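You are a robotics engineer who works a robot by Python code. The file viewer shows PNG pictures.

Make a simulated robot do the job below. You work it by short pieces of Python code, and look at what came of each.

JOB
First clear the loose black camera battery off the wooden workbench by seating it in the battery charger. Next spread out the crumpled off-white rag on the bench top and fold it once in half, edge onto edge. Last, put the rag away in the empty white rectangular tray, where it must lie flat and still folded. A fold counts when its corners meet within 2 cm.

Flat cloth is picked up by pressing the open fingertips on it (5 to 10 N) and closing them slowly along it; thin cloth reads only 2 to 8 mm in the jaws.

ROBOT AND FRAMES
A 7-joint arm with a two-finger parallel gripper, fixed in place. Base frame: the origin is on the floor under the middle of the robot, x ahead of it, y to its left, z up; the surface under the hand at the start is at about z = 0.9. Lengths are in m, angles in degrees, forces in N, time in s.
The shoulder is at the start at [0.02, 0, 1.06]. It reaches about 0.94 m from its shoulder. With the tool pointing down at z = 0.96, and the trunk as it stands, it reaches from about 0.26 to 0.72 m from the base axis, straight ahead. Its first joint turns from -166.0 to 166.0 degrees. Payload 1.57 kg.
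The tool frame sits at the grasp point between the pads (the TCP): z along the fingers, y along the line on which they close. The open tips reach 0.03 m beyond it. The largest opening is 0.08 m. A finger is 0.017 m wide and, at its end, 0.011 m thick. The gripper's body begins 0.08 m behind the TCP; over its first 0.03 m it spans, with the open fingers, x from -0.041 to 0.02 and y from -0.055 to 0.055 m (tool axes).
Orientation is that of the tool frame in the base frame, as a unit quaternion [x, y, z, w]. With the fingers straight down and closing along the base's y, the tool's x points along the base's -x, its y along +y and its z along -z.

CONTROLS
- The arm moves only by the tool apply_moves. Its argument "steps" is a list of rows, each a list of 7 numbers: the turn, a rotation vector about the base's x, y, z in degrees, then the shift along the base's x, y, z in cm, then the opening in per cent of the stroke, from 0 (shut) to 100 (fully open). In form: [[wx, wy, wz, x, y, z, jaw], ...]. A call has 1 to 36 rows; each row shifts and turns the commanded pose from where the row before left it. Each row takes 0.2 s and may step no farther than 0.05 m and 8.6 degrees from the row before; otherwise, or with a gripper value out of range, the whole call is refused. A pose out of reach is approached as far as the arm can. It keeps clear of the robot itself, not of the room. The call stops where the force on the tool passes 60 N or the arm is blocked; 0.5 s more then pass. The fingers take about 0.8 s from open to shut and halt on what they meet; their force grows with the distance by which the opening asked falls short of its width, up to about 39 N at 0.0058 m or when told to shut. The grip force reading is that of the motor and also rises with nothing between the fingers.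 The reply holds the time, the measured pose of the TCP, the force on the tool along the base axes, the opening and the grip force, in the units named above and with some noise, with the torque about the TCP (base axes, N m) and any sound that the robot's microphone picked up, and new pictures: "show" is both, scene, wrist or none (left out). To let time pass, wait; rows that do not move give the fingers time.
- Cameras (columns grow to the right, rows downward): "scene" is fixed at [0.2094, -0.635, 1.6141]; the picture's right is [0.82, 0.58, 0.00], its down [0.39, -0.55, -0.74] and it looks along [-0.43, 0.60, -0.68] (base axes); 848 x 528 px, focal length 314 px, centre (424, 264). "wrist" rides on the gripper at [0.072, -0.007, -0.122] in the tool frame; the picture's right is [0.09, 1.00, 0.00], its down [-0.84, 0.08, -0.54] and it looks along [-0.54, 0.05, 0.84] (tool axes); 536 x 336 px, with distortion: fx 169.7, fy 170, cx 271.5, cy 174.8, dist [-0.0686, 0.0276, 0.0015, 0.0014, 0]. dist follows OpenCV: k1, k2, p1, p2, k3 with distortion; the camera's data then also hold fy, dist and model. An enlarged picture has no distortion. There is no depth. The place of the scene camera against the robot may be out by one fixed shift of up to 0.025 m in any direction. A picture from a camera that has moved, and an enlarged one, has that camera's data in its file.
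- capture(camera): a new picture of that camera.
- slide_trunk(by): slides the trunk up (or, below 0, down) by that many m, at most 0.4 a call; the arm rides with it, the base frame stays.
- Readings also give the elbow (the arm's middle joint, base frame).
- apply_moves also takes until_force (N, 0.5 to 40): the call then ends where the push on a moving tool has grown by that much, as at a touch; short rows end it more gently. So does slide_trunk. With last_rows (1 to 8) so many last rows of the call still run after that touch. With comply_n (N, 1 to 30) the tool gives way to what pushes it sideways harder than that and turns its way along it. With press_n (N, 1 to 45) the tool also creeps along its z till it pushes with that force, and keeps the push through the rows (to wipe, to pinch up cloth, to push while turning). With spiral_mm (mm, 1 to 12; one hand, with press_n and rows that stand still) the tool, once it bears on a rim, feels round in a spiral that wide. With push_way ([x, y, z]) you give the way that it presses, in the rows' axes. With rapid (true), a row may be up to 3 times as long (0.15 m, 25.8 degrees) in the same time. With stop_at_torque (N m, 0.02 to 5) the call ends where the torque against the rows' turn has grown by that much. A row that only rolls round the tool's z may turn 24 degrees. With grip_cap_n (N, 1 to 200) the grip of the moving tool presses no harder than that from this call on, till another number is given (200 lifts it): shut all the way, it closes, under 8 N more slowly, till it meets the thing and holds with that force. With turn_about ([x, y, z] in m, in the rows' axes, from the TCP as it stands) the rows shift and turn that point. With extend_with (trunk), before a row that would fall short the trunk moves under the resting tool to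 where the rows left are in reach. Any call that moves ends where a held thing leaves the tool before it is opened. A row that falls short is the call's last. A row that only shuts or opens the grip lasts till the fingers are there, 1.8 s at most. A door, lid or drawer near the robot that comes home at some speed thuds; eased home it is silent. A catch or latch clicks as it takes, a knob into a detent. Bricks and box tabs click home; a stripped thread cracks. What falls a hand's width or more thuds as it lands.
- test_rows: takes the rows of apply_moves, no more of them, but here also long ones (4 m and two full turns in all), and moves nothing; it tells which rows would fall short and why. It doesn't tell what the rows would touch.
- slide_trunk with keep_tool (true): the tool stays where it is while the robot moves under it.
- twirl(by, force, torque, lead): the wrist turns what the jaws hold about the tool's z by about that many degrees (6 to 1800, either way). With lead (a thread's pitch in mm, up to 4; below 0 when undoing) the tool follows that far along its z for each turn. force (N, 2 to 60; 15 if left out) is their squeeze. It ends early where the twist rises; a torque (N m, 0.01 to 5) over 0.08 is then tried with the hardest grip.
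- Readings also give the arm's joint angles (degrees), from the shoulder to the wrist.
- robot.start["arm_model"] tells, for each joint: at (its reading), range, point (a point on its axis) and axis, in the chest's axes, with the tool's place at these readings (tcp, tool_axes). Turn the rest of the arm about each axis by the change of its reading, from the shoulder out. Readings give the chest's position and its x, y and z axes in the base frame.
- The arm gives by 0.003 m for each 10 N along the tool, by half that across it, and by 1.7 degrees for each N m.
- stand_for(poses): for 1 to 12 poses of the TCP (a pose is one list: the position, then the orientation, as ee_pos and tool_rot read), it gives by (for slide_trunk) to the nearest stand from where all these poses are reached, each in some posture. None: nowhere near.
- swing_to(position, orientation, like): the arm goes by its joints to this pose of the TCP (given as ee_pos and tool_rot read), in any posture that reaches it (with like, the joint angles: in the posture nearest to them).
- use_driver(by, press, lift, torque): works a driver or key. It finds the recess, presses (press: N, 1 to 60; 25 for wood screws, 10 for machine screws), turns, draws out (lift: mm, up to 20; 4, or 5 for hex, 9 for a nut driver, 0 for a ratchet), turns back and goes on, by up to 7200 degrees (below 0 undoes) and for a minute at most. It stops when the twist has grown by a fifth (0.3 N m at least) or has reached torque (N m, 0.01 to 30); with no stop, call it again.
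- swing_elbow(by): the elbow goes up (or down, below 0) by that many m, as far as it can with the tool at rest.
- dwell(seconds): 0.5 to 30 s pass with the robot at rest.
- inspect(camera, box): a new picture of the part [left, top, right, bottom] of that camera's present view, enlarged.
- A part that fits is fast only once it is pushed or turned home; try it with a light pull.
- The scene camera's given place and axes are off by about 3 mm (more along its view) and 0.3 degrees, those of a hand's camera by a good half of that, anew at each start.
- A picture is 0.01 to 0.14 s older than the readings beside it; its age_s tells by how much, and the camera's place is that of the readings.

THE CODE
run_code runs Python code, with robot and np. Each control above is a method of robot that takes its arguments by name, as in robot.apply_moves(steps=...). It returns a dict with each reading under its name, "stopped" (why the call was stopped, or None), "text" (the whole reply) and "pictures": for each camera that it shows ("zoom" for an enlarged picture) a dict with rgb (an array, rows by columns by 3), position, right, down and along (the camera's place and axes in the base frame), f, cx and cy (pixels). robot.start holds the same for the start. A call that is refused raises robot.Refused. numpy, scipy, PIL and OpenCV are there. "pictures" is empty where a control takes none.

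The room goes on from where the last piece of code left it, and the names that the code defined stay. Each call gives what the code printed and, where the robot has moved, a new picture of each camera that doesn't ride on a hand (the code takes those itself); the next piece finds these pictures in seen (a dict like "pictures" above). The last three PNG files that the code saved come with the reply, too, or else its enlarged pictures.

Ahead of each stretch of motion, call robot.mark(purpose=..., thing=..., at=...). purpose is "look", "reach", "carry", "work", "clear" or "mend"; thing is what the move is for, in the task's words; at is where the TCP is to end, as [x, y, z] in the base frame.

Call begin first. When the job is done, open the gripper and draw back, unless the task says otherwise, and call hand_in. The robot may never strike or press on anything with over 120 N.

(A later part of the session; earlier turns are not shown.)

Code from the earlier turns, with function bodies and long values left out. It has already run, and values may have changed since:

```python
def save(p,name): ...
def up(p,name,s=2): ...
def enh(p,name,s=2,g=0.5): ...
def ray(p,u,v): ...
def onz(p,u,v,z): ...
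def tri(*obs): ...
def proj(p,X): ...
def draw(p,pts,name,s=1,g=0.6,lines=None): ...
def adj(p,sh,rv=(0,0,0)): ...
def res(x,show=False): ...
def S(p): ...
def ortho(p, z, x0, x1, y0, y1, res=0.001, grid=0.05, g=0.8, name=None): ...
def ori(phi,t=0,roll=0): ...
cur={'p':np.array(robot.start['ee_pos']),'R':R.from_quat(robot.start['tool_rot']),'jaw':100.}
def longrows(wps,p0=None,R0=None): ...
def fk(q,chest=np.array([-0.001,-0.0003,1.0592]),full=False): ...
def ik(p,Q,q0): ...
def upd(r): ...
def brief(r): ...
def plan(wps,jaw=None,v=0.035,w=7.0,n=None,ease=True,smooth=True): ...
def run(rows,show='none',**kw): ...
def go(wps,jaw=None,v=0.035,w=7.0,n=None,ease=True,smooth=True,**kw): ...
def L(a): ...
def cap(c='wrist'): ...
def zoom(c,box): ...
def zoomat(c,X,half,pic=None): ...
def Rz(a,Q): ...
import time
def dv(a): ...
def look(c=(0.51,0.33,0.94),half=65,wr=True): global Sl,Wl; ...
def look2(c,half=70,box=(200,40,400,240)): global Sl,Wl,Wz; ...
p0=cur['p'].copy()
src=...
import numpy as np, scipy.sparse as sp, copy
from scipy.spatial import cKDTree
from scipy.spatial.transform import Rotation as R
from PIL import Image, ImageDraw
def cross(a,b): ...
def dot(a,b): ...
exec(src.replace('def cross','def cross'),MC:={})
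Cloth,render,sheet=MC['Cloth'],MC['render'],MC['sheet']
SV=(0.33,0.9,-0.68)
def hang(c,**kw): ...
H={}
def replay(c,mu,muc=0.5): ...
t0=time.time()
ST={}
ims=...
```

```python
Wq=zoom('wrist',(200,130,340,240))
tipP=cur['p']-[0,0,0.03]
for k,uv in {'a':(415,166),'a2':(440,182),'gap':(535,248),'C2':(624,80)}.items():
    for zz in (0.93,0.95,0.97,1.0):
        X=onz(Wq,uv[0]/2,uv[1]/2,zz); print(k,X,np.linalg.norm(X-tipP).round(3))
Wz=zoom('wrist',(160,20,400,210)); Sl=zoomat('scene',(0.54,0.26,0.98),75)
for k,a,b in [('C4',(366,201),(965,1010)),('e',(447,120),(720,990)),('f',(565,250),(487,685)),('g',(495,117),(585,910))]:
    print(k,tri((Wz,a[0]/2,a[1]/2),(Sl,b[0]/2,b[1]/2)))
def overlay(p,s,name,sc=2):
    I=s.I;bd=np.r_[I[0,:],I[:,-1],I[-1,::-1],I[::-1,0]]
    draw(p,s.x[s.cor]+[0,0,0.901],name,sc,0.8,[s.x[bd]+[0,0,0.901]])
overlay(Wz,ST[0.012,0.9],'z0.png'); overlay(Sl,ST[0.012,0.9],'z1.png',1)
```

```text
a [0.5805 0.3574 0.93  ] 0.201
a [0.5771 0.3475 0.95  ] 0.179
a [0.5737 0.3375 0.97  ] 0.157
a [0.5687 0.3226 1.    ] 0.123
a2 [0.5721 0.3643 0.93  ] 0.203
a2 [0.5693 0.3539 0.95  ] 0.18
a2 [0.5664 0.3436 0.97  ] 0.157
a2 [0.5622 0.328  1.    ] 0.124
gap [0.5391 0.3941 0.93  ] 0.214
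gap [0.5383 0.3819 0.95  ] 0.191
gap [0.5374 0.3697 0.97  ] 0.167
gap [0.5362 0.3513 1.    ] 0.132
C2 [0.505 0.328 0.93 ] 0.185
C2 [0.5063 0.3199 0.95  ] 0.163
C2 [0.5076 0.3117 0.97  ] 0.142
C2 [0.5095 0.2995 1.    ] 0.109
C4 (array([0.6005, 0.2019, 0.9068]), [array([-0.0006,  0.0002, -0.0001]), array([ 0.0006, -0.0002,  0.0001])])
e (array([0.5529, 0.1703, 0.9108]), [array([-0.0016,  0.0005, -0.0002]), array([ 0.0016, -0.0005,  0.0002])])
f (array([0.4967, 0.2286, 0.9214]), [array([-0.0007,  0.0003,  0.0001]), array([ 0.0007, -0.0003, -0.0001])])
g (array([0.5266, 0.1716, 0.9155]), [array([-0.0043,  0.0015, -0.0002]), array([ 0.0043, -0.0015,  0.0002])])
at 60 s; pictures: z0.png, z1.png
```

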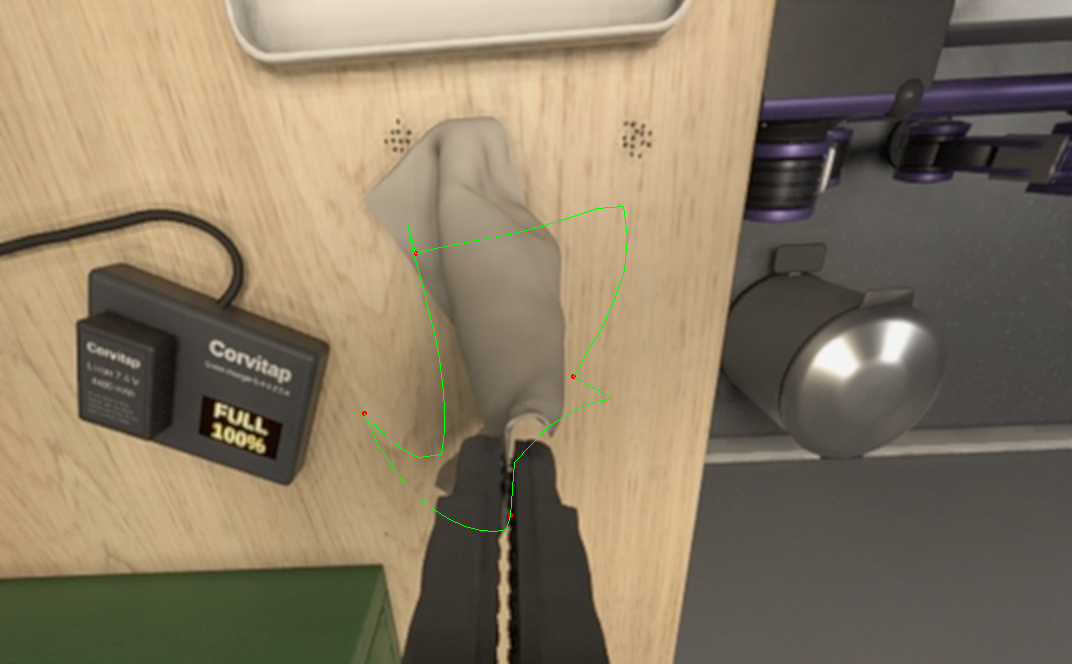

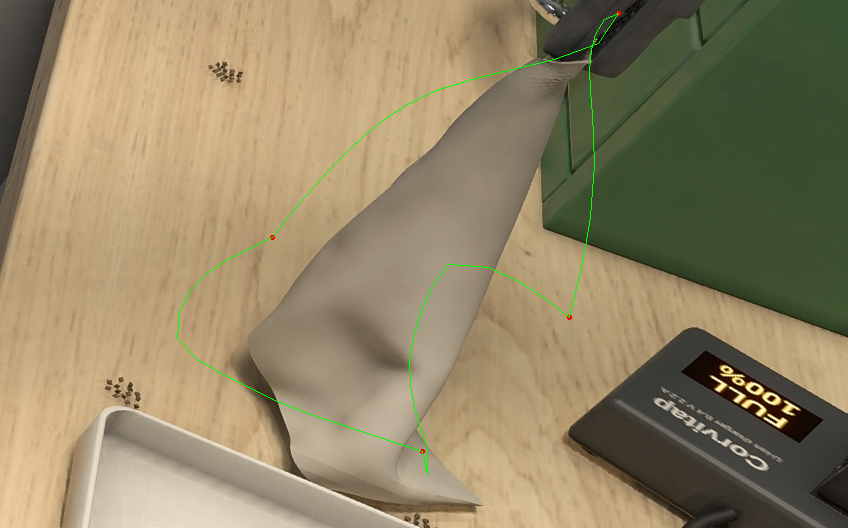

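```python
def fit_state(c,mu,muc):
    s=ST[0.012,0.9].copy(); s.setc(c); s.mu=mu; s.muc=muc; I=s.I
    tg={I[-1,-1]:(0.6005,0.202,0.0),I[-1,10]:(0.553,0.170,0.004),I[-1,4]:(0.497,0.229,0.018),I[0,-1]:(0.575,0.35,0.052),I[9,-1]:(0.56,0.265,0.0)}
    idx=list(tg);P=np.array([tg[i] for i in idx]); s.damp=8
    for k in range(200):
        e=np.zeros_like(s.x); e[idx]=np.clip((P-s.x[idx])*2.5*min(1,k/80),-0.04,0.04)-0.01*s.v[idx]; s.ext=e; s.step(0.0048)
    a=s.copy(); s.ext=0; s.step(0.8); s.damp=2
    return a,s
t0=time.time()
a,S0=fit_state(0.012,0.9,0.5); print(a.x[a.cor].round(3)); print(S0.x[S0.cor].round(3))
ims=[render(a,SV),render(a),render(S0,SV),render(S0)]
def lay(s,path):
    s=s.copy()
    for p,phi,T in path: s.move(p,ori(phi),T,False)
    s.step(0.2); s.pin=None; s.step(0.5); return s
C4=np.array([0.60,0.202,0])
LS={}
for ang in (90,110,135,155):
    e=C4+0.265*dv(ang)+[0,0,0.004]
    s=lay(S0,[((S0.p+e)/2+[0,0,0.0],ang+110,1.0),(e,ang+90,1.0)]); LS[ang]=s; ims.append(render(s,txt='%d %.2f'%(ang,s.area())))
sheet(ims,'z0.png',4); print(time.time()-t0)
```

```text
[[0.529 0.269 0.227]
 [0.492 0.284 0.037]
 [0.574 0.35  0.051]
 [0.592 0.224 0.   ]]
[[ 0.529  0.269  0.227]
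 [ 0.49   0.285  0.038]
 [ 0.518  0.369  0.047]
 [ 0.593  0.224 -0.   ]]
22.171406030654907
at 60 s; pictures: z0.png
```

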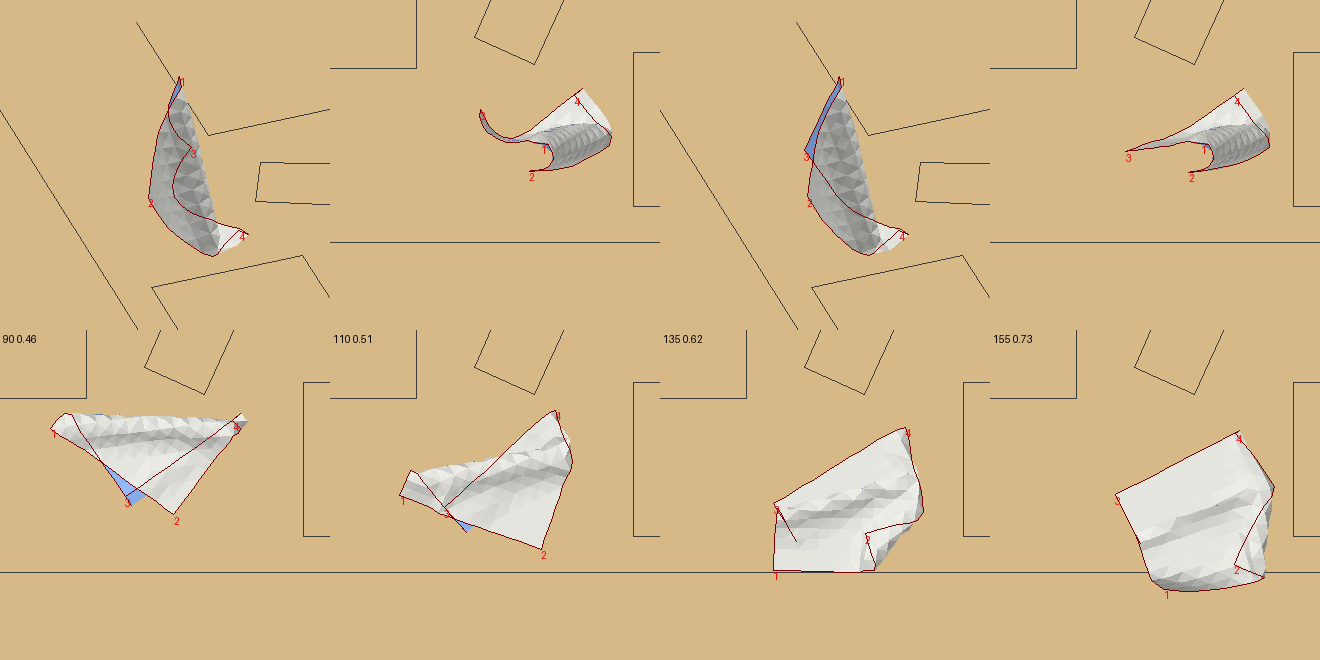

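```python
def hang(c,**kw):
    s=Cloth(c=c,L=0.215,**kw); Q=ori(272); p=np.array([0.56,0.228,0.275])
    u,v=s.uv.T; loc=np.c_[(u-v)/np.sqrt(2),np.zeros(len(u)),(u+v)/np.sqrt(2)-0.037]
    s.x=p+Q.apply(loc); I=s.I; s.grab([I[0,0],I[1,0],I[0,1],I[1,1],I[2,1],I[1,2]],p,Q)
    s.ext=s.m*Q.apply([0,1,0])[None]*(loc[:,:1]/0.145)**3*8; s.damp=6; s.step(0.5); s.ext=0; s.step(1.5); s.damp=2
    return s
t0=time.time()
a,s=replay(0.012,0.9); ST[0.012,0.9]=s; print(s.x[s.cor].round(3))
a,S0=fit_state(0.012,0.9,0.5); print(a.x[a.cor].round(3)); print(S0.x[S0.cor].round(3))
overlay(Wz,S0,'z1.png',1); overlay(Sl,S0,'z2.png',1)
ims=[render(s),render(a),render(S0)]
for name,path in {
 'A':[((0.46,0.30,0.16),262,0.8),((0.40,0.36,0.004),250,1.2)],
 'B':[((0.44,0.27,0.17),262,0.8),((0.40,0.36,0.004),250,1.2)],
 'C':[((0.42,0.28,0.17),262,0.8),((0.37,0.34,0.07),250,0.7),((0.41,0.42,0.004),230,0.7)],
 'D':[((0.50,0.34,0.17),262,0.8),((0.42,0.36,0.12),250,0.6),((0.40,0.40,0.004),230,0.8)],
 'E':[((0.47,0.27,0.13),262,0.8),((0.40,0.38,0.004),240,1.2)],
 'F':[((0.56,0.29,0.15),262,0.7),((0.46,0.33,0.12),250,0.7),((0.40,0.40,0.004),230,0.8)],
 'G':[((0.53,0.27,0.13),262,0.7),((0.41,0.41,0.004),230,1.2)],
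 }.items():
    s=lay(S0,path); LS[name]=s; ims.append(render(s,txt='%s %.2f'%(name,s.area())))
sheet(ims,'z0.png',5); print(time.time()-t0)
```

```text
[[ 0.529  0.269  0.24 ]
 [ 0.497  0.296  0.047]
 [ 0.601  0.272  0.049]
 [ 0.58   0.232 -0.   ]]
[[ 0.529  0.269  0.24 ]
 [ 0.486  0.288  0.043]
 [ 0.574  0.351  0.052]
 [ 0.595  0.228 -0.   ]]
[[ 0.529  0.269  0.24 ]
 [ 0.483  0.292  0.045]
 [ 0.52   0.381  0.056]
 [ 0.596  0.229 -0.   ]]
44.10833811759949
at 60 s; pictures: z1.png, z2.png, z0.png
```

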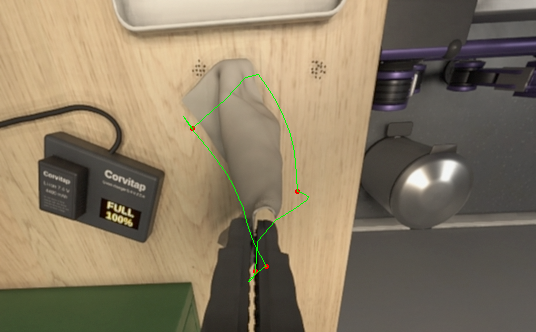

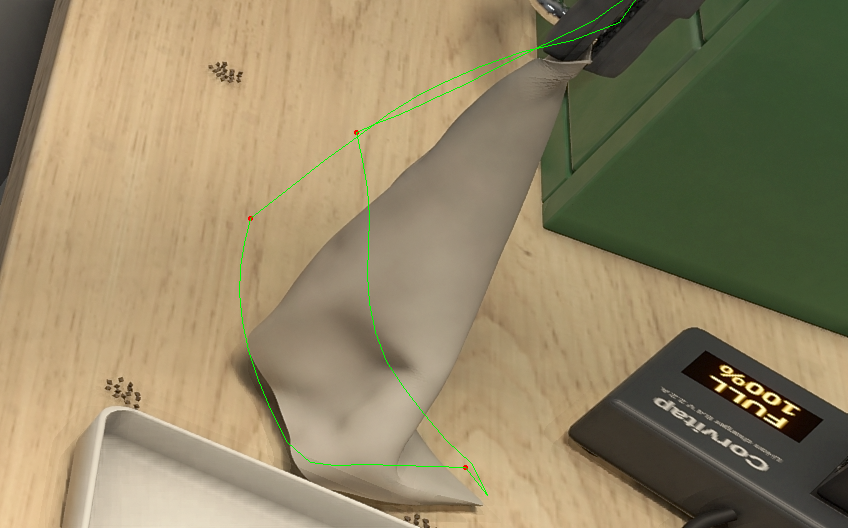

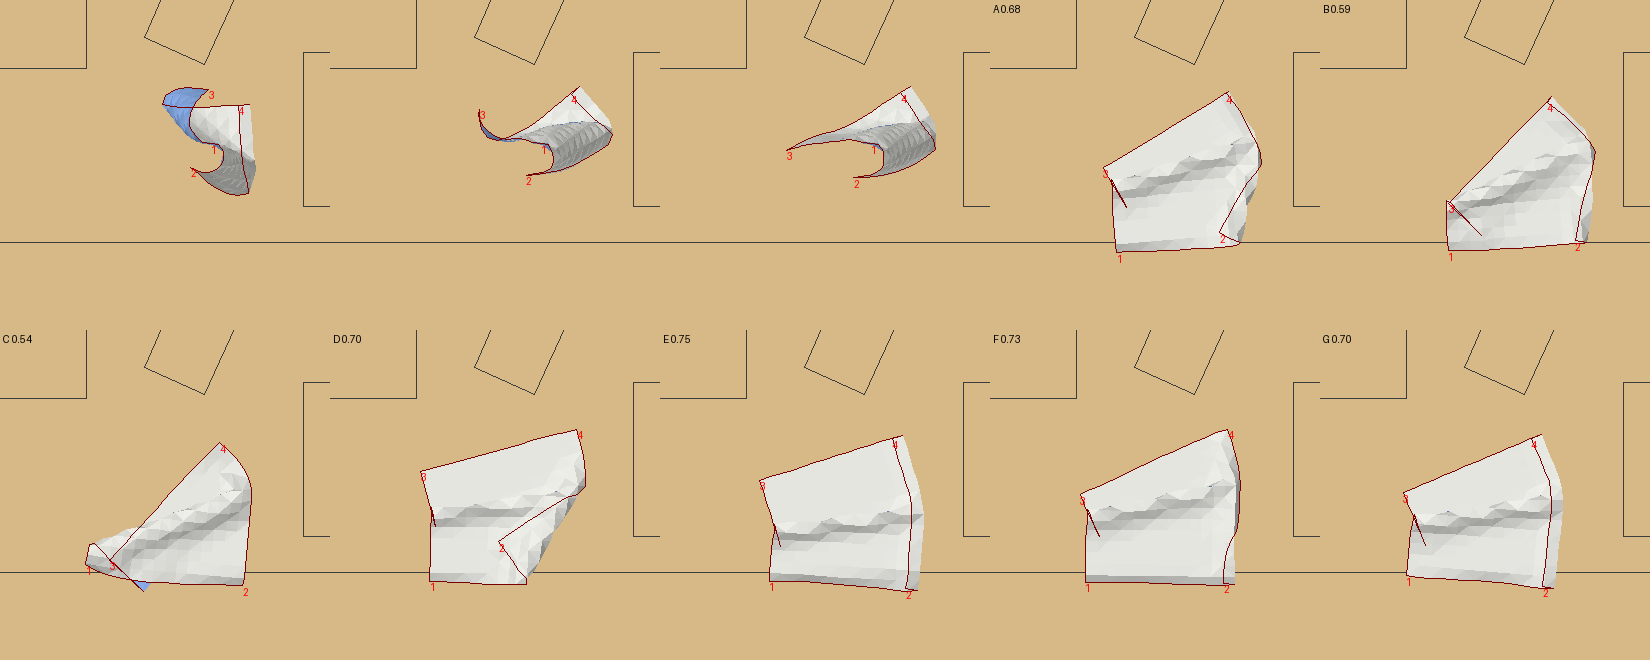

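```python
open('simlib.py','w').write(r'''
import os
os.environ['OMP_NUM_THREADS']='1';os.environ['OPENBLAS_NUM_THREADS']='1'
from mycloth import *
import pickle
from multiprocessing import Pool
SV=(0.33,0.9,-0.68)
def ori(phi,t=0,roll=0):
    p=np.radians(phi);t=np.radians(t);d=np.array([np.cos(p),np.sin(p),0]);up_=np.array([0,0,1.])
    z=-np.cos(t)*up_+np.sin(t)*d; x=np.cos(t)*d+np.sin(t)*up_
    return R.from_matrix(np.c_[x,np.cross(z,x),z])*R.from_rotvec([np.radians(roll),0,0])
def dv(a): return np.array([np.cos(np.radians(a)),np.sin(np.radians(a)),0])
''')
import pickle,subprocess,sys
s=ST[0.012,0.9]; pickle.dump(dict(x=S0.x,pin=S0.pin,loc=S0.loc,p=S0.p),open('s0.pkl','wb'))
def job(code,timeout=900):
    open('job.py','w').write('from simlib import *\n'+code); t=time.time()
    r=subprocess.run([sys.executable,'job.py'],capture_output=True,text=True,timeout=timeout); print(r.stdout[-6000:],r.stderr[-2000:],round(time.time()-t))
job(r'''
d=pickle.load(open('s0.pkl','rb'))
def mk(a):
    c,mu,muc,c2=a
    s=Cloth(c=c,L=0.215,mu=mu,muc=muc);s.x=d['x'].copy();s.grab(d['pin'],d['p'],ori(262),d['loc']);I=s.I
    tg={I[-1,-1]:(0.6005,0.202,0.0),I[-1,10]:(0.553,0.170,0.004),I[-1,4]:(0.497,0.229,0.018),I[0,-1]:(0.575,0.35,0.052),I[9,-1]:(0.56,0.265,0.0),I[-1,0]:c2,I[6,0]:(0.515,0.285,0.145)}
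    idx=list(tg);P=np.array([tg[i] for i in idx]);s.damp=8;s.mu=0.3
    for k in range(250):
        e=np.zeros_like(s.x);e[idx]=np.clip((P-s.x[idx])*3*min(1,k/80),-0.07,0.07)-0.01*s.v[idx];s.ext=e;s.step(0.0048)
    s.mu=mu;s.damp=2;s.ext=e*(s.x[:,2:]>0.03);return s
paths={'E':[((0.47,0.27,0.13),262,0.8),((0.405,0.39,0.004),240,1.2)],
 'F':[((0.56,0.29,0.15),262,0.7),((0.46,0.33,0.12),250,0.7),((0.405,0.40,0.004),230,0.8)],
 'G':[((0.53,0.27,0.13),262,0.7),((0.41,0.41,0.004),230,1.2)],
 'H':[((0.46,0.25,0.17),262,0.7),((0.43,0.27,0.11),262,0.5),((0.41,0.41,0.004),230,1.2)],
 'I':[((0.49,0.23,0.12),262,0.9),((0.41,0.41,0.004),230,1.3)]}
def ev(a):
    s=a[0].copy();first=True
    for p,phi,T in paths[a[1]]:
        if first:
            q=np.array(p);p0=s.p.copy();e=s.ext
            for k in range(4): s.ext=e*(1-k/4);s.move(p0+(q-p0)*(k+1)/4,ori(phi),T/4,False)
            s.ext=0;first=False
        else: s.move(p,ori(phi),T,False)
    s.step(0.1);s.pin=None;s.step(0.3);return render(s,size=280,txt='%s %.2f'%(a[1],s.area()))
if __name__=='__main__':
  with Pool(2) as P:
    Ss=P.map(mk,[(0.012,0.9,0.5,(0.525,0.275,0.035)),(0.014,0.6,0.6,(0.51,0.29,0.035)),(0.011,1.1,0.8,(0.51,0.29,0.035))]);pickle.dump(Ss,open('Ss.pkl','wb'))
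    ims=[]
    for s in Ss: ims+=[render(s,size=280)]+P.map(ev,[(s,k) for k in paths]);print(s.x[s.cor].round(3))
    sheet(ims,'z0.png',6)
''')
Image.open('z0.png').save('z0.png')
```

```text
[[ 0.529  0.269  0.24 ]
 [ 0.525  0.276  0.037]
 [ 0.574  0.35   0.052]
 [ 0.596  0.22  -0.   ]]
[[ 0.529  0.269  0.24 ]
 [ 0.51   0.291  0.037]
 [ 0.574  0.351  0.052]
 [ 0.596  0.22  -0.   ]]
[[ 0.529  0.269  0.24 ]
 [ 0.511  0.291  0.037]
 [ 0.574  0.35   0.052]
 [ 0.596  0.22  -0.   ]]
  44
at 60 s; pictures: z0.png
```

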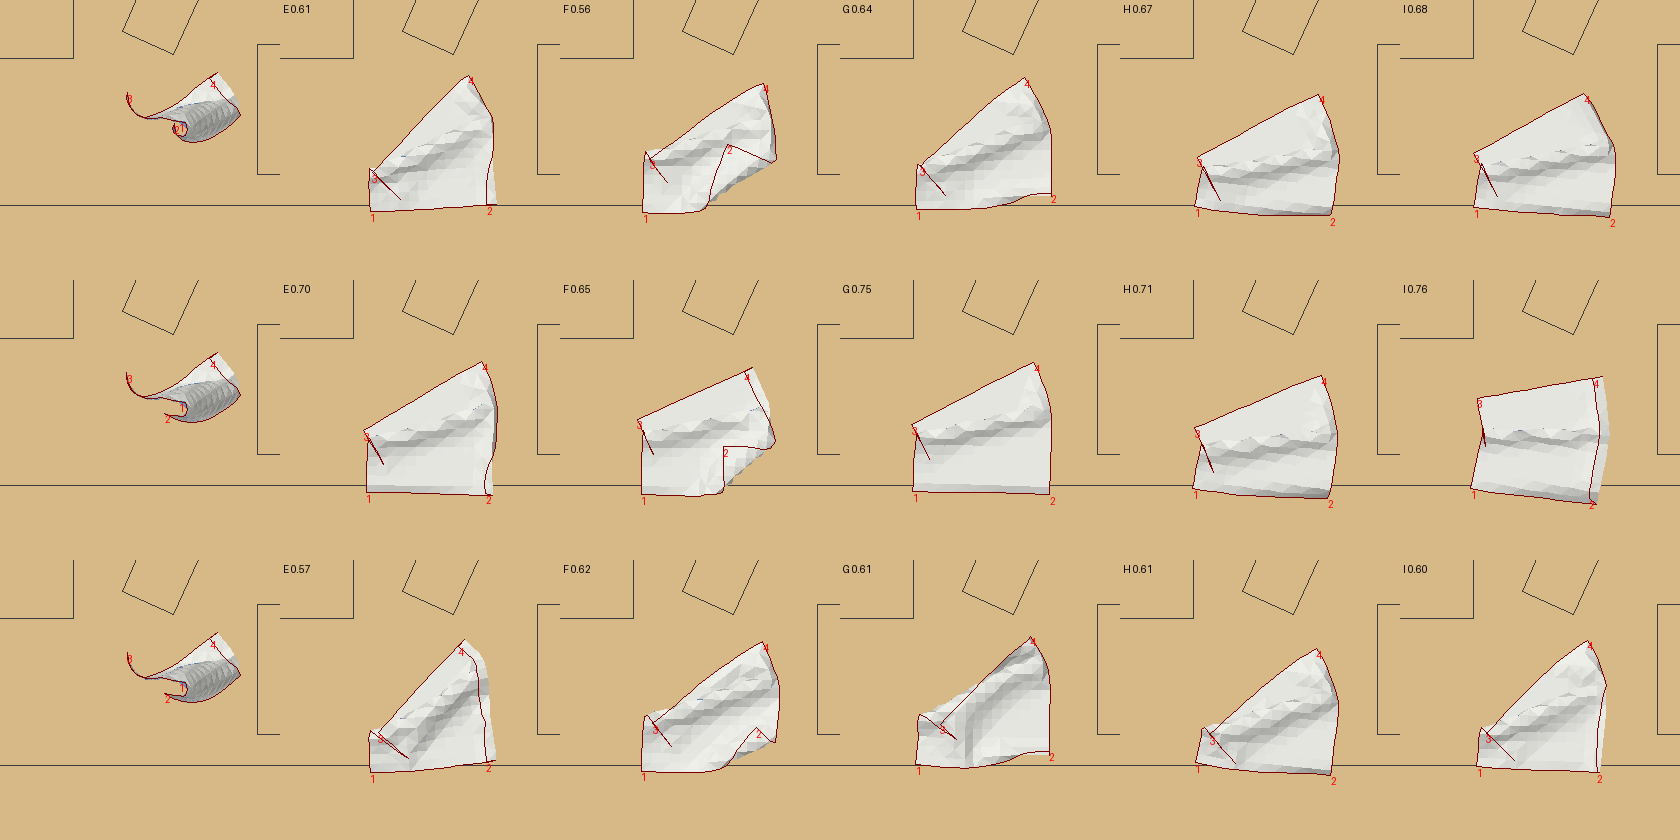

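```python
open('simlib.py','a').write(r'''
def covered(s,pt):
    # fraction of nodes near material point pt that have other cloth above them
    near=np.where(np.linalg.norm(s.uv-pt,axis=1)<0.048)[0];oth=np.linalg.norm(s.uv-pt,axis=1)>0.07
    c=0
    for i in near:
        dd=np.hypot(*(s.x[oth,:2]-s.x[i,:2]).T);c+=((dd<0.011)&(s.x[oth,2]>s.x[i,2])).any()
    return c/len(near)
''')
open('opt1.py','w').write(r'''
from simlib import *
Ss=pickle.load(open('Ss.pkl','rb'))
def path(x): return [((x[0],x[1],x[2]),262,0.8),((x[3],x[4],x[5]),262,0.6),((0.408,x[6],0.004),235,0.9)]
def simu(a):
    s=Ss[a[0]].copy();first=True
    for p,phi,T in path(a[1]):
        if first:
            q=np.array(p);p0=s.p.copy();e=s.ext
            for k in range(4): s.ext=e*(1-k/4);s.move(p0+(q-p0)*(k+1)/4,ori(phi),T/4,False)
            s.ext=0;first=False
        else: s.move(p,ori(phi),T,False)
    s.pin=None;s.step(0.2);return s
def ev(a):
    s=simu(a);L=s.L
    over=np.maximum(0,0.385-s.x[:,0].min())+np.maximum(0,-0.01-s.x[:,2].min())
    return s.area()-0.3*covered(s,np.array([0,L]))-0.3*covered(s,np.array([L,0]))-3*over-3*np.maximum(0,0.152-s.x[s.x[:,0]>0.44,1].min())
if __name__=='__main__':
    rs=np.random.RandomState(0);m=np.array([0.49,0.24,0.14,0.44,0.29,0.09,0.39]);sd=np.array([0.035,0.03,0.03,0.03,0.035,0.03,0.02]);log=[]
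    with Pool(2) as P:
        for g in range(6):
            X=m+sd*rs.randn(16,7);X[0]=m;X[:,5]=np.maximum(X[:,5],0.03)
            F=np.array(P.map(ev,[(k,x) for x in X for k in range(3)])).reshape(-1,3);f=F.mean(1)*0.5+F.min(1)*0.5
            o=np.argsort(-f)[:5];m=X[o].mean(0);sd=0.6*sd+0.4*X[o].std(0);log+=list(zip(f,X,F))
            print(g,F[0].round(2),f[o].round(2),m.round(3),sd.round(3),flush=True);pickle.dump((m,log),open('opt1.pkl','wb'))
        log.sort(key=lambda a:-a[0]);X=[m]+[l[1] for l in log[:3]];print(np.round(X,3))
        sheet([render(s,size=280,txt='%.2f'%s.area()) for s in P.map(simu,[(k,x) for x in X for k in range(3)])],'opt1.png',6);print('done')
''')
pr=subprocess.Popen([sys.executable,'opt1.py'],stdout=open('opt1.log','w'),stderr=subprocess.STDOUT)
time.sleep(240); print(open('opt1.log').read())
```

```text
0 [0.52 0.61 0.39] [0.55 0.51 0.5  0.49 0.48] [0.494 0.243 0.17  0.417 0.303 0.094 0.366] [0.027 0.021 0.026 0.025 0.034 0.027 0.019]
1 [0.49 0.68 0.46] [0.66 0.56 0.54 0.53 0.52] [0.511 0.23  0.181 0.41  0.279 0.092 0.354] [0.023 0.017 0.022 0.021 0.027 0.021 0.015]
at 60 s; pictures: none, as the robot has not moved
```

```python
for i in range(40):
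    if pr.poll() is not None: break
    time.sleep(10)
print(open('opt1.log').read())
if pr.poll() is not None: Image.open('opt1.png').save('z0.png')
```

```text
0 [0.52 0.61 0.39] [0.55 0.51 0.5  0.49 0.48] [0.494 0.243 0.17  0.417 0.303 0.094 0.366] [0.027 0.021 0.026 0.025 0.034 0.027 0.019]
1 [0.49 0.68 0.46] [0.66 0.56 0.54 0.53 0.52] [0.511 0.23  0.181 0.41  0.279 0.092 0.354] [0.023 0.017 0.022 0.021 0.027 0.021 0.015]
2 [0.69 0.81 0.59] [0.78 0.74 0.74 0.72 0.64] [0.527 0.221 0.177 0.419 0.266 0.062 0.351] [0.019 0.013 0.018 0.017 0.02  0.016 0.017]
3 [0.67 0.76 0.76] [0.76 0.7  0.69 0.63 0.62] [0.516 0.224 0.176 0.425 0.269 0.065 0.355] [0.016 0.012 0.016 0.015 0.015 0.015 0.016]
4 [0.73 0.79 0.78] [0.75 0.72 0.71 0.69 0.66] [0.529 0.21  0.168 0.418 0.267 0.072 0.364] [0.013 0.013 0.017 0.011 0.011 0.014 0.013]
at 60 s; pictures: none, as the robot has not moved
```

```python
for i in range(40):
    if pr.poll() is not None: break
    time.sleep(10)
print(open('opt1.log').read())
if pr.poll() is not None: Image.open('opt1.png').save('z0.png')
```

```text
0 [0.52 0.61 0.39] [0.55 0.51 0.5  0.49 0.48] [0.494 0.243 0.17  0.417 0.303 0.094 0.366] [0.027 0.021 0.026 0.025 0.034 0.027 0.019]
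1 [0.49 0.68 0.46] [0.66 0.56 0.54 0.53 0.52] [0.511 0.23  0.181 0.41  0.279 0.092 0.354] [0.023 0.017 0.022 0.021 0.027 0.021 0.015]
2 [0.69 0.81 0.59] [0.78 0.74 0.74 0.72 0.64] [0.527 0.221 0.177 0.419 0.266 0.062 0.351] [0.019 0.013 0.018 0.017 0.02  0.016 0.017]
3 [0.67 0.76 0.76] [0.76 0.7  0.69 0.63 0.62] [0.516 0.224 0.176 0.425 0.269 0.065 0.355] [0.016 0.012 0.016 0.015 0.015 0.015 0.016]
4 [0.73 0.79 0.78] [0.75 0.72 0.71 0.69 0.66] [0.529 0.21  0.168 0.418 0.267 0.072 0.364] [0.013 0.013 0.017 0.011 0.011 0.014 0.013]
5 [0.7  0.8  0.69] [0.74 0.71 0.71 0.71 0.71] [0.52  0.207 0.173 0.412 0.266 0.069 0.362] [0.01  0.01  0.016 0.009 0.008 0.014 0.012]
[[0.52  0.207 0.173 0.412 0.266 0.069 0.362]
 [0.527 0.227 0.178 0.432 0.249 0.077 0.348]
 [0.527 0.223 0.173 0.413 0.26  0.043 0.356]
 [0.516 0.224 0.176 0.425 0.269 0.065 0.355]]
done
at 60 s; pictures: opt1.png, z0.png
```

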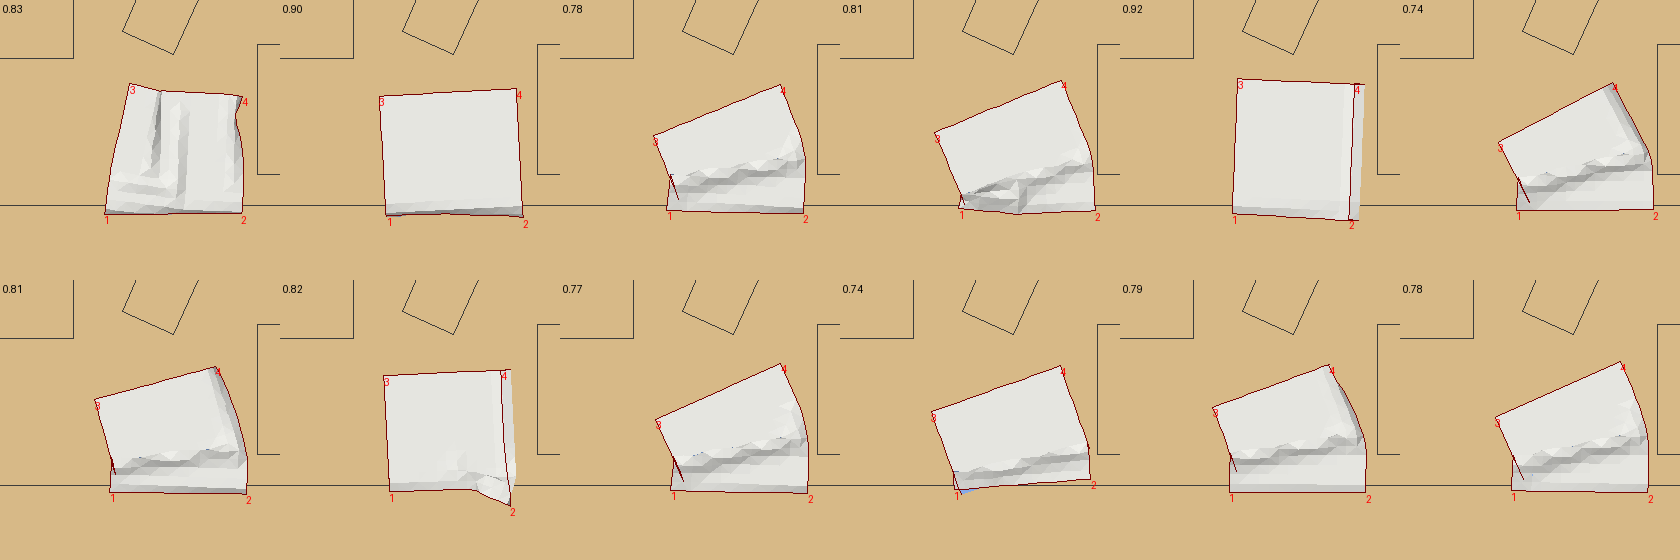

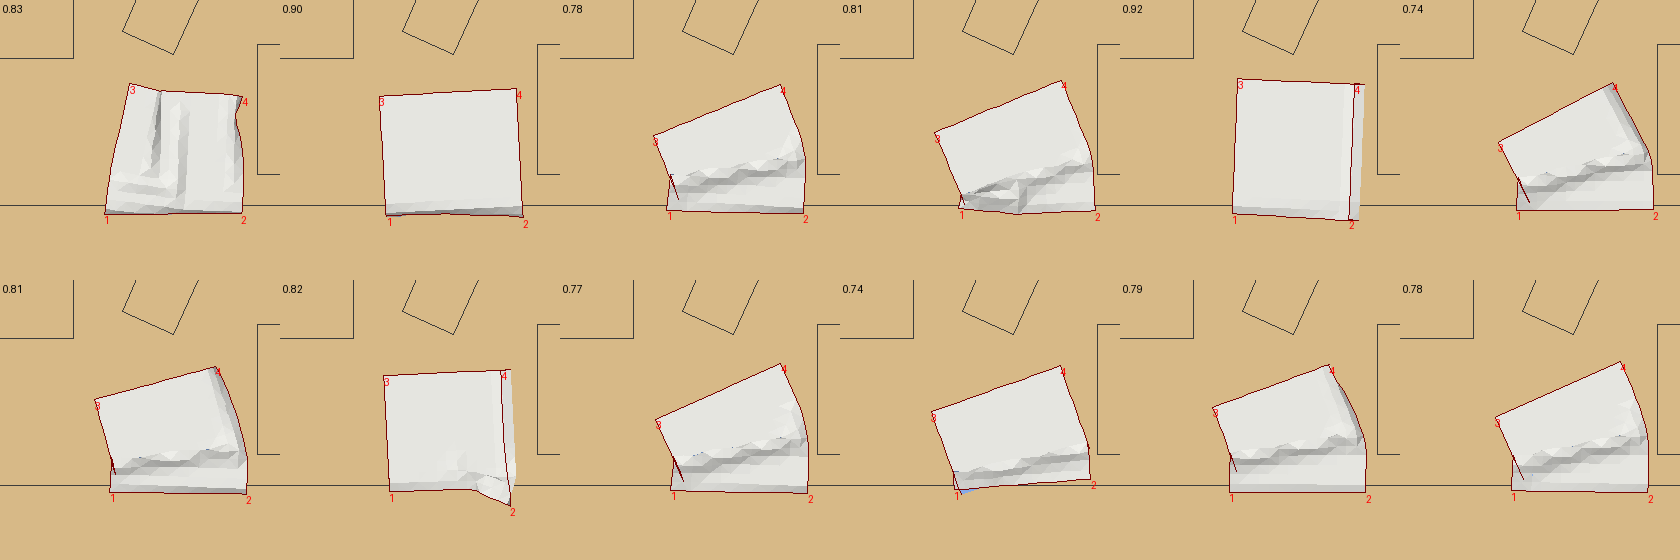

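```python
HZ=0.931
robot.mark(purpose='work',thing='off-white rag',at=[0.408,0.36,HZ+0.004])
w1=np.array([0.523,0.214,HZ+0.174]); w2=np.array([0.415,0.265,HZ+0.068]); p0=cur['p'].copy()
rows=[[0,0,0]+L((w1-p0)*100*f)+[0] for f in (0.18,0.3,0.3,0.22)]+[[0,0,0]+L((w2-w1)*100*f)+[0] for f in (0.22,0.29,0.29,0.2)]
r=run(rows)
look2((0.50,0.28,0.93),70,(60,60,400,300))
```

```text
t 62.2 p [0.4163, 0.2647, 1.0015] F [0.1, -0.3, 0.1] T [0.02, -0.01, -0.05] open 0.0021 grip 38.6 q [-20.5, 21.5, 16.5, 101.7, -7.3, 57.9, -42.3] STOP None
    joints allow a turn about the tool's z of: [270.0, -170.0]
at 62 s; pictures: scene, z1.png, z0.png
```

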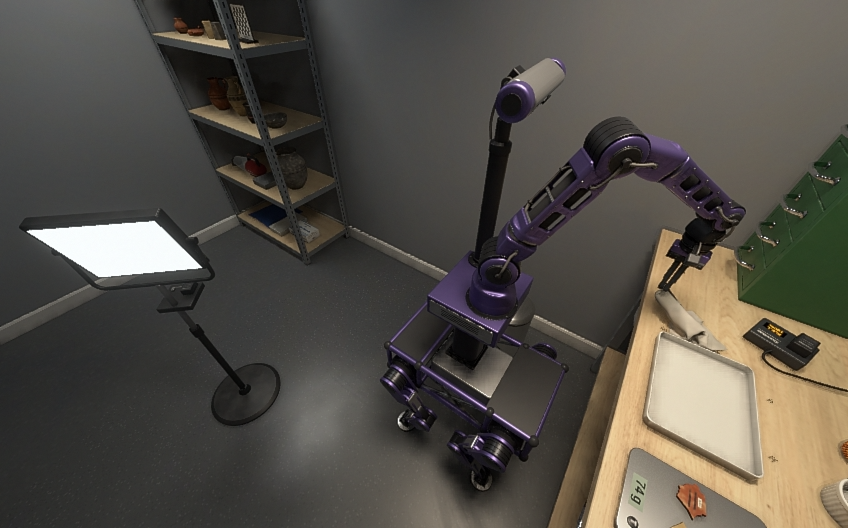

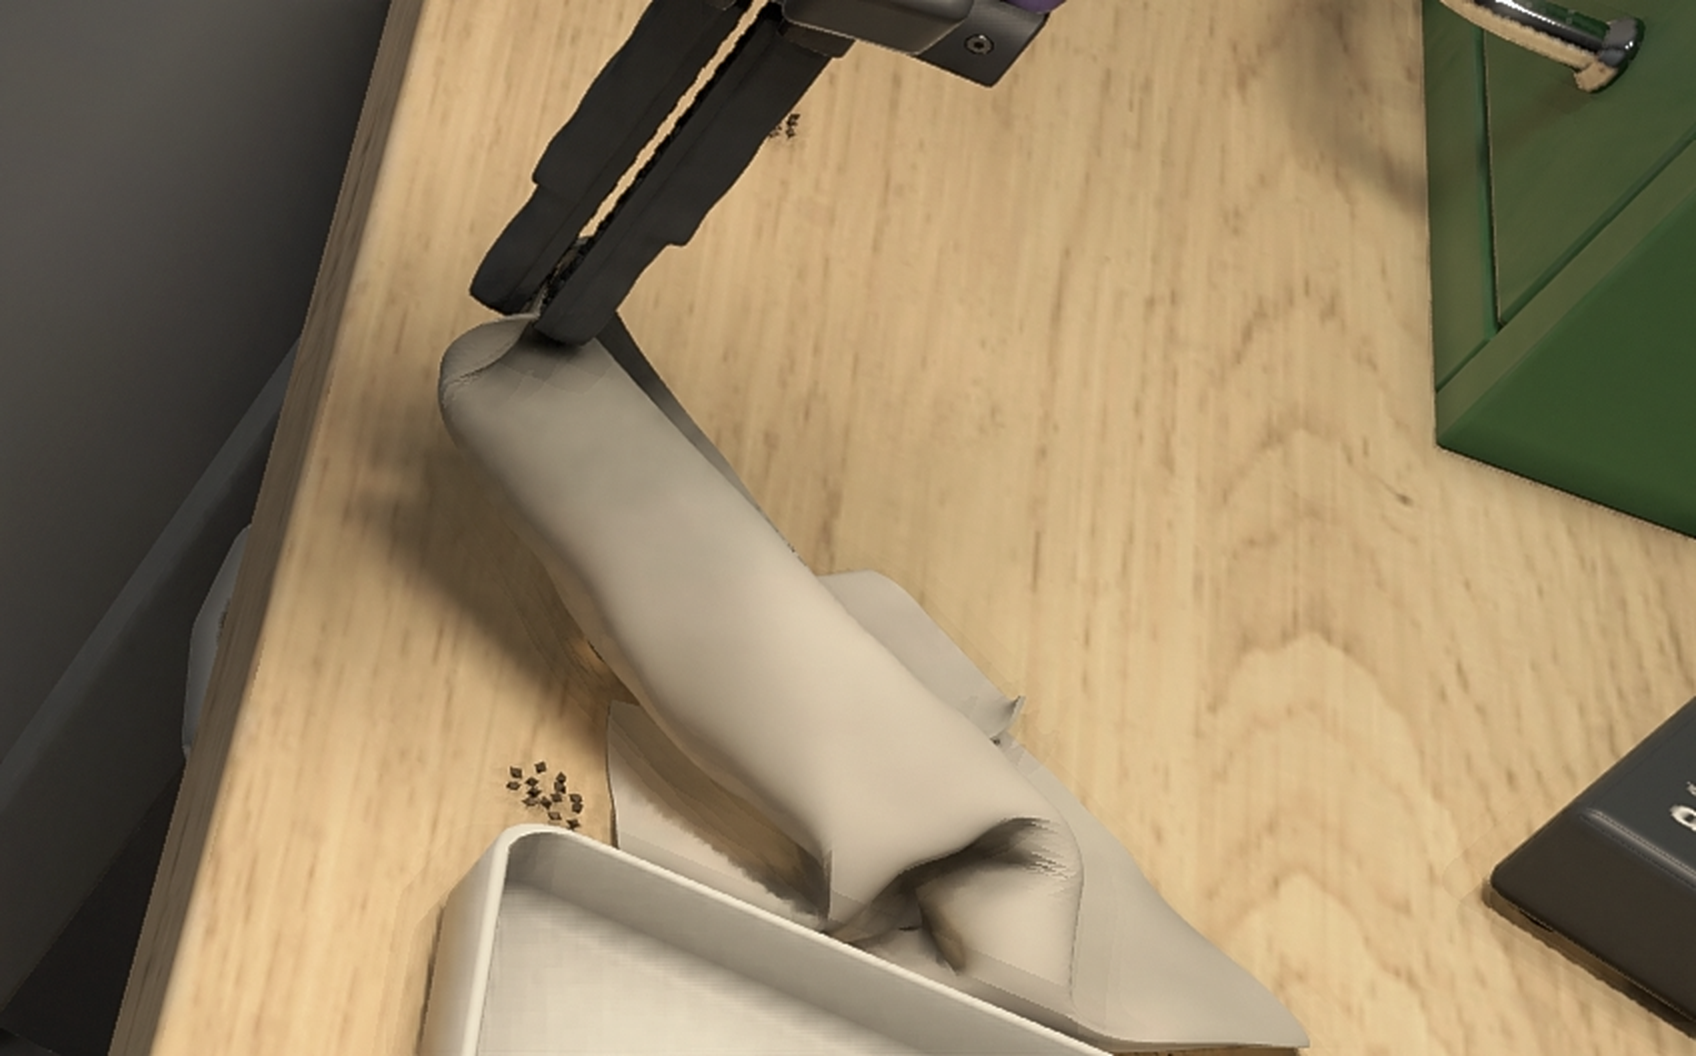

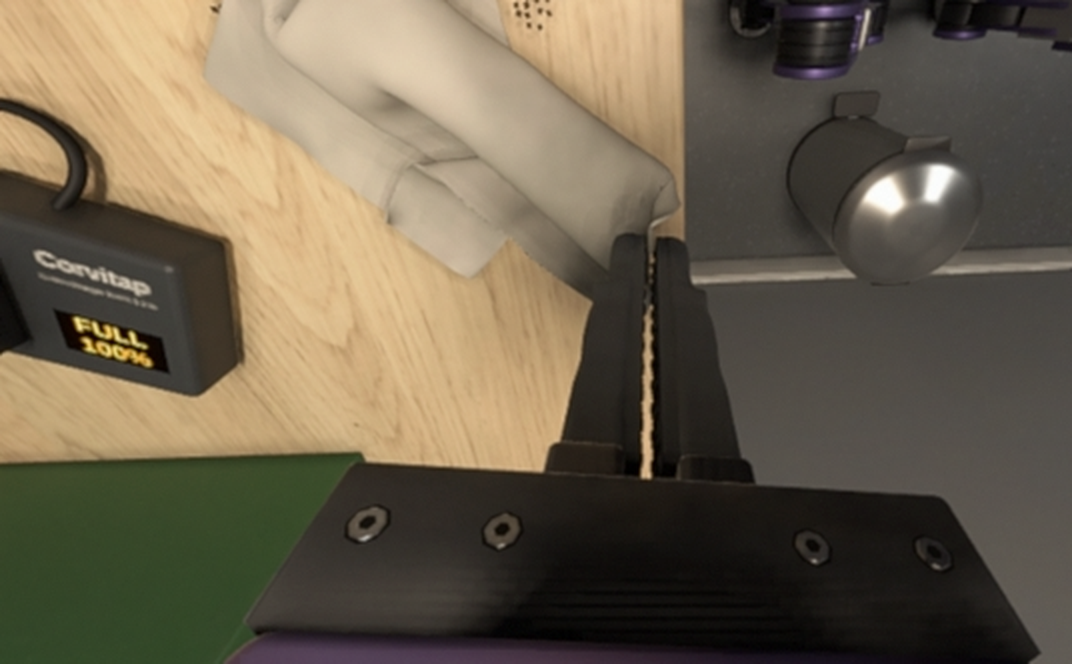

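```python
Wz=zoom('wrist',(70,0,300,150)); enh(Wz,'z0.png',2,1.0)
Sl=zoomat('scene',(0.53,0.225,0.91),36); enh(Sl,'z1.png',2,0.9)
ortho(Wz,0.905,0.38,0.66,0.12,0.40,0.0003,0.02,1.0,'z2.png')
```

```text
at 63 s; pictures: z0.png, z1.png, z2.png
```

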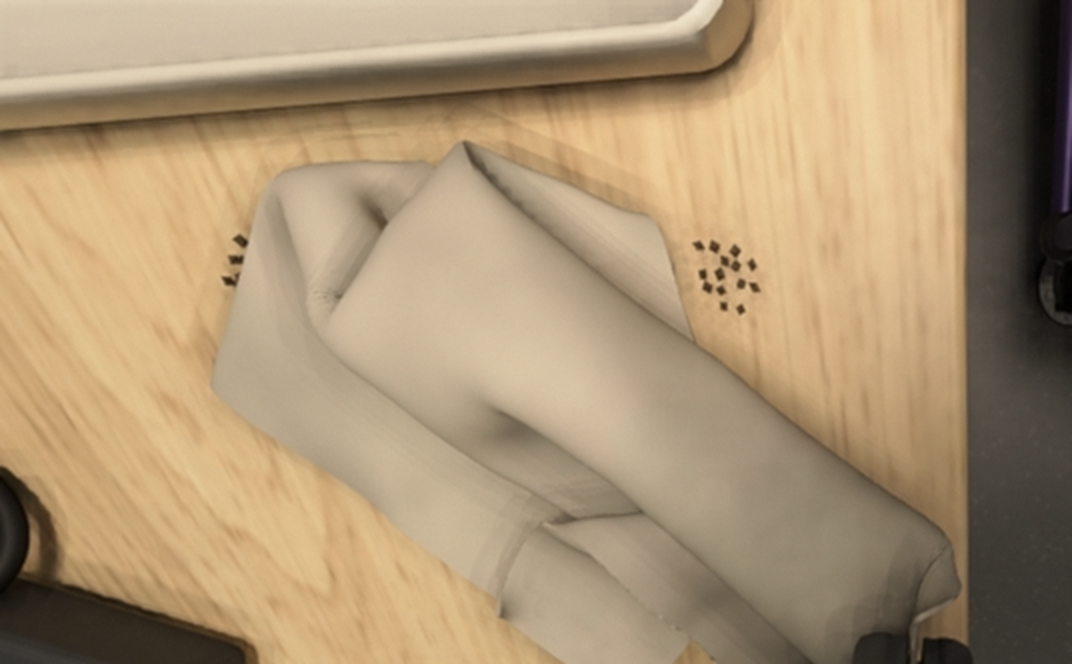

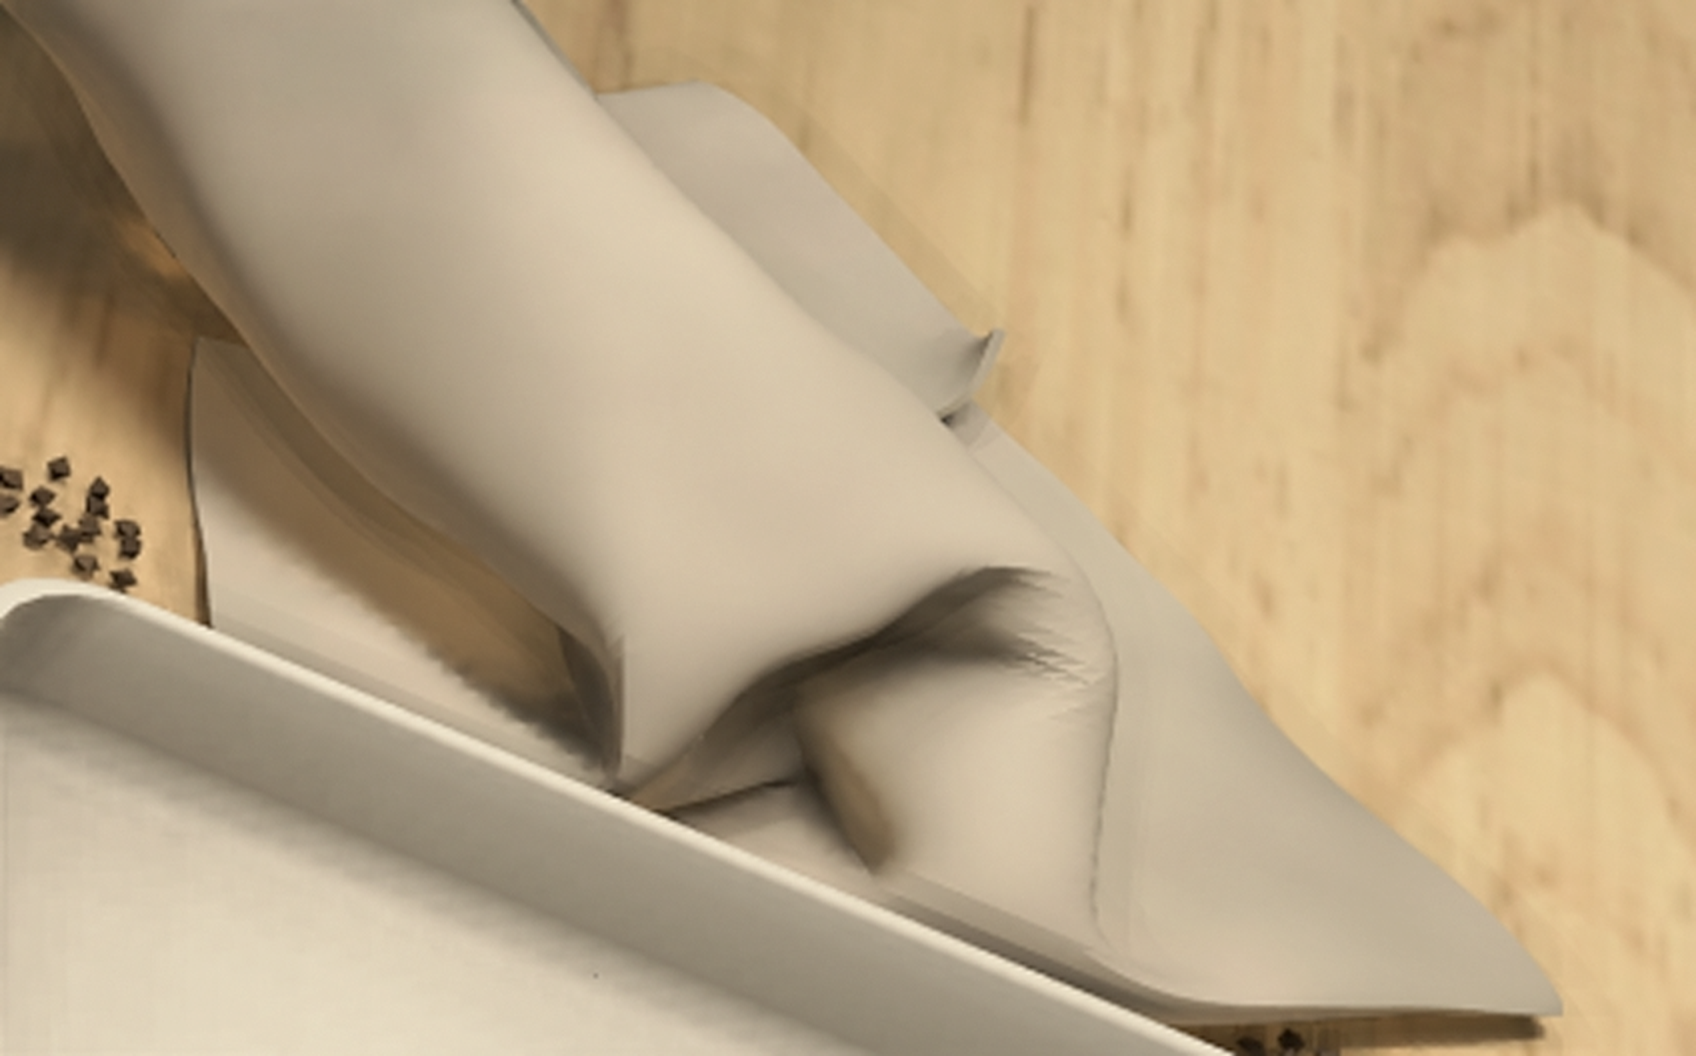

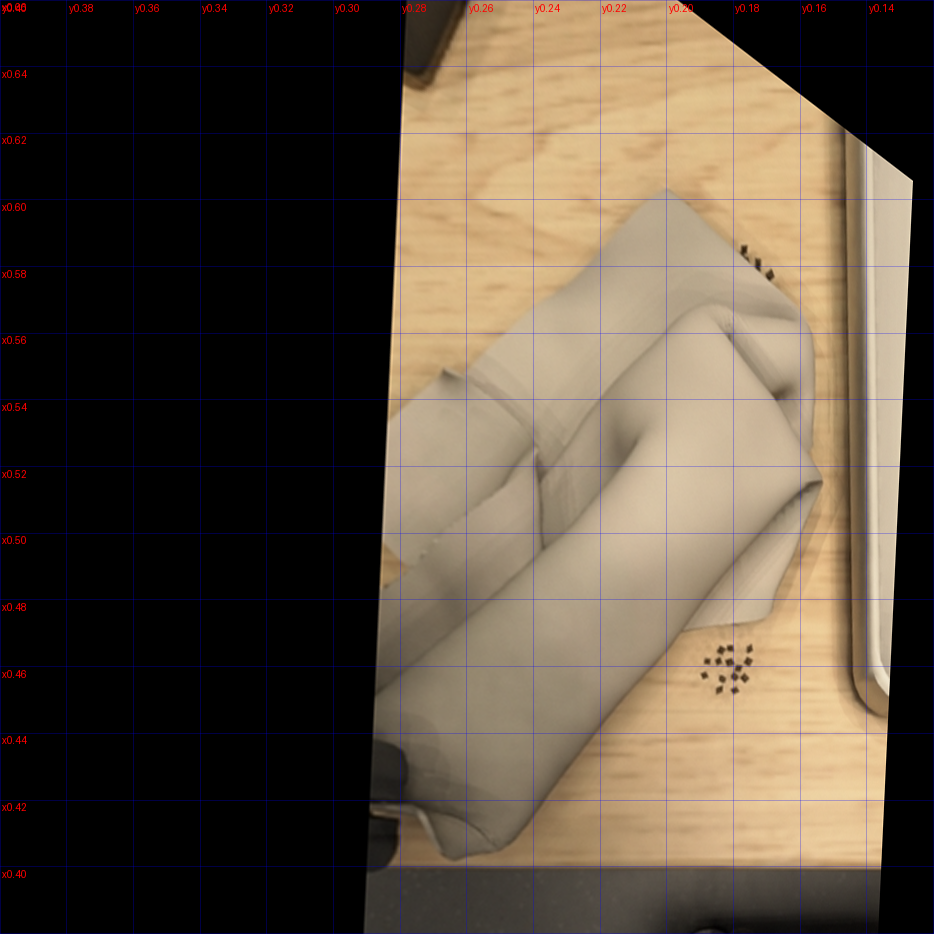

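```python
print(tri((Wz,500/2,615/2),(Sl,1000/2,332/2)),onz(Sl,197/2,338/2,0.903),tri((Wz,465/2,142/2),(Sl,622/2,640/2)))
job(r'''
Ss=pickle.load(open('Ss.pkl','rb'))
def mk(k):
    s=Ss[k].copy();I=s.I;s.mu=[1.0,0.8,1.1][k];s.muc=[0.6,0.7,0.8][k]
    tg={I[-1,-1]:(0.603,0.2,0),I[-1,10]:(0.56,0.157,0),I[-1,2]:(0.473,0.172,0),I[-1,0]:(0.468,0.205,0),I[11,0]:(0.512,0.213,0.002),
        I[9,-1]:(0.551,0.255,0),I[5,-1]:(0.515,0.298,0.0),I[0,-1]:(0.548,0.267,0.012),I[0,12]:(0.527,0.243,0.01),I[0,10]:(0.497,0.238,0.01)}
    idx=list(tg);P1=np.array([tg[i] for i in idx]);P0=s.x[idx].copy();p0=s.p.copy();w1=np.array([0.523,0.214,0.174]);w2=np.array([0.416,0.265,0.07]);s.damp=5
    n=420
    for j in range(n):
        u=min(1,(j+1)/340);p=p0+(w1-p0)*u*2 if u<0.5 else w1+(w2-w1)*(2*u-1)
        a=min(1,u/0.7);P=P0+(P1-P0)*a
        e=np.zeros_like(s.x);e[idx]=np.clip((P-s.x[idx])*3,-0.06,0.06)-0.01*s.v[idx];s.ext=e;s.move(p,None,0.0048,False)
    s.ext=0;s.step(0.3);s.damp=2;return s
ends={'a':(0.425,0.29),'b':(0.415,0.33),'c':(0.415,0.38),'d':(0.37,0.35)}
def ev(a):
    s=a[0].copy();e=np.r_[ends[a[1]],0.004];s.move((s.p+e)/2+[0,0,0.012],ori(250),0.5,False);s.move(e,ori(240),0.5,False);s.pin=None;s.step(0.3);return s
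if __name__=='__main__':
  with Pool(2) as P:
    S2=P.map(mk,range(3));pickle.dump(S2,open('S2.pkl','wb'));ims=[];out=[]
    for s in S2:
        o=P.map(ev,[(s,k) for k in ends]);out.append(o);ims+=[render(s,size=330)]+[render(q,size=330,txt='%s %.2f'%(k,q.area())) for k,q in zip(ends,o)]
    sheet(ims,'z0.png',5);pickle.dump(out,open('S3.pkl','wb'))
''')
Image.open('z0.png').save('z0.png')
```

```text
(array([0.5409, 0.2626, 0.9162]), [array([-0.0004, -0.0001, -0.0003]), array([0.0004, 0.0001, 0.0003])]) [0.4668 0.2211 0.903 ] (array([0.4985, 0.1595, 0.9384]), [array([-0.0008, -0.    , -0.0004]), array([0.0008, 0.    , 0.0004])])
  30
at 63 s; pictures: z0.png
```

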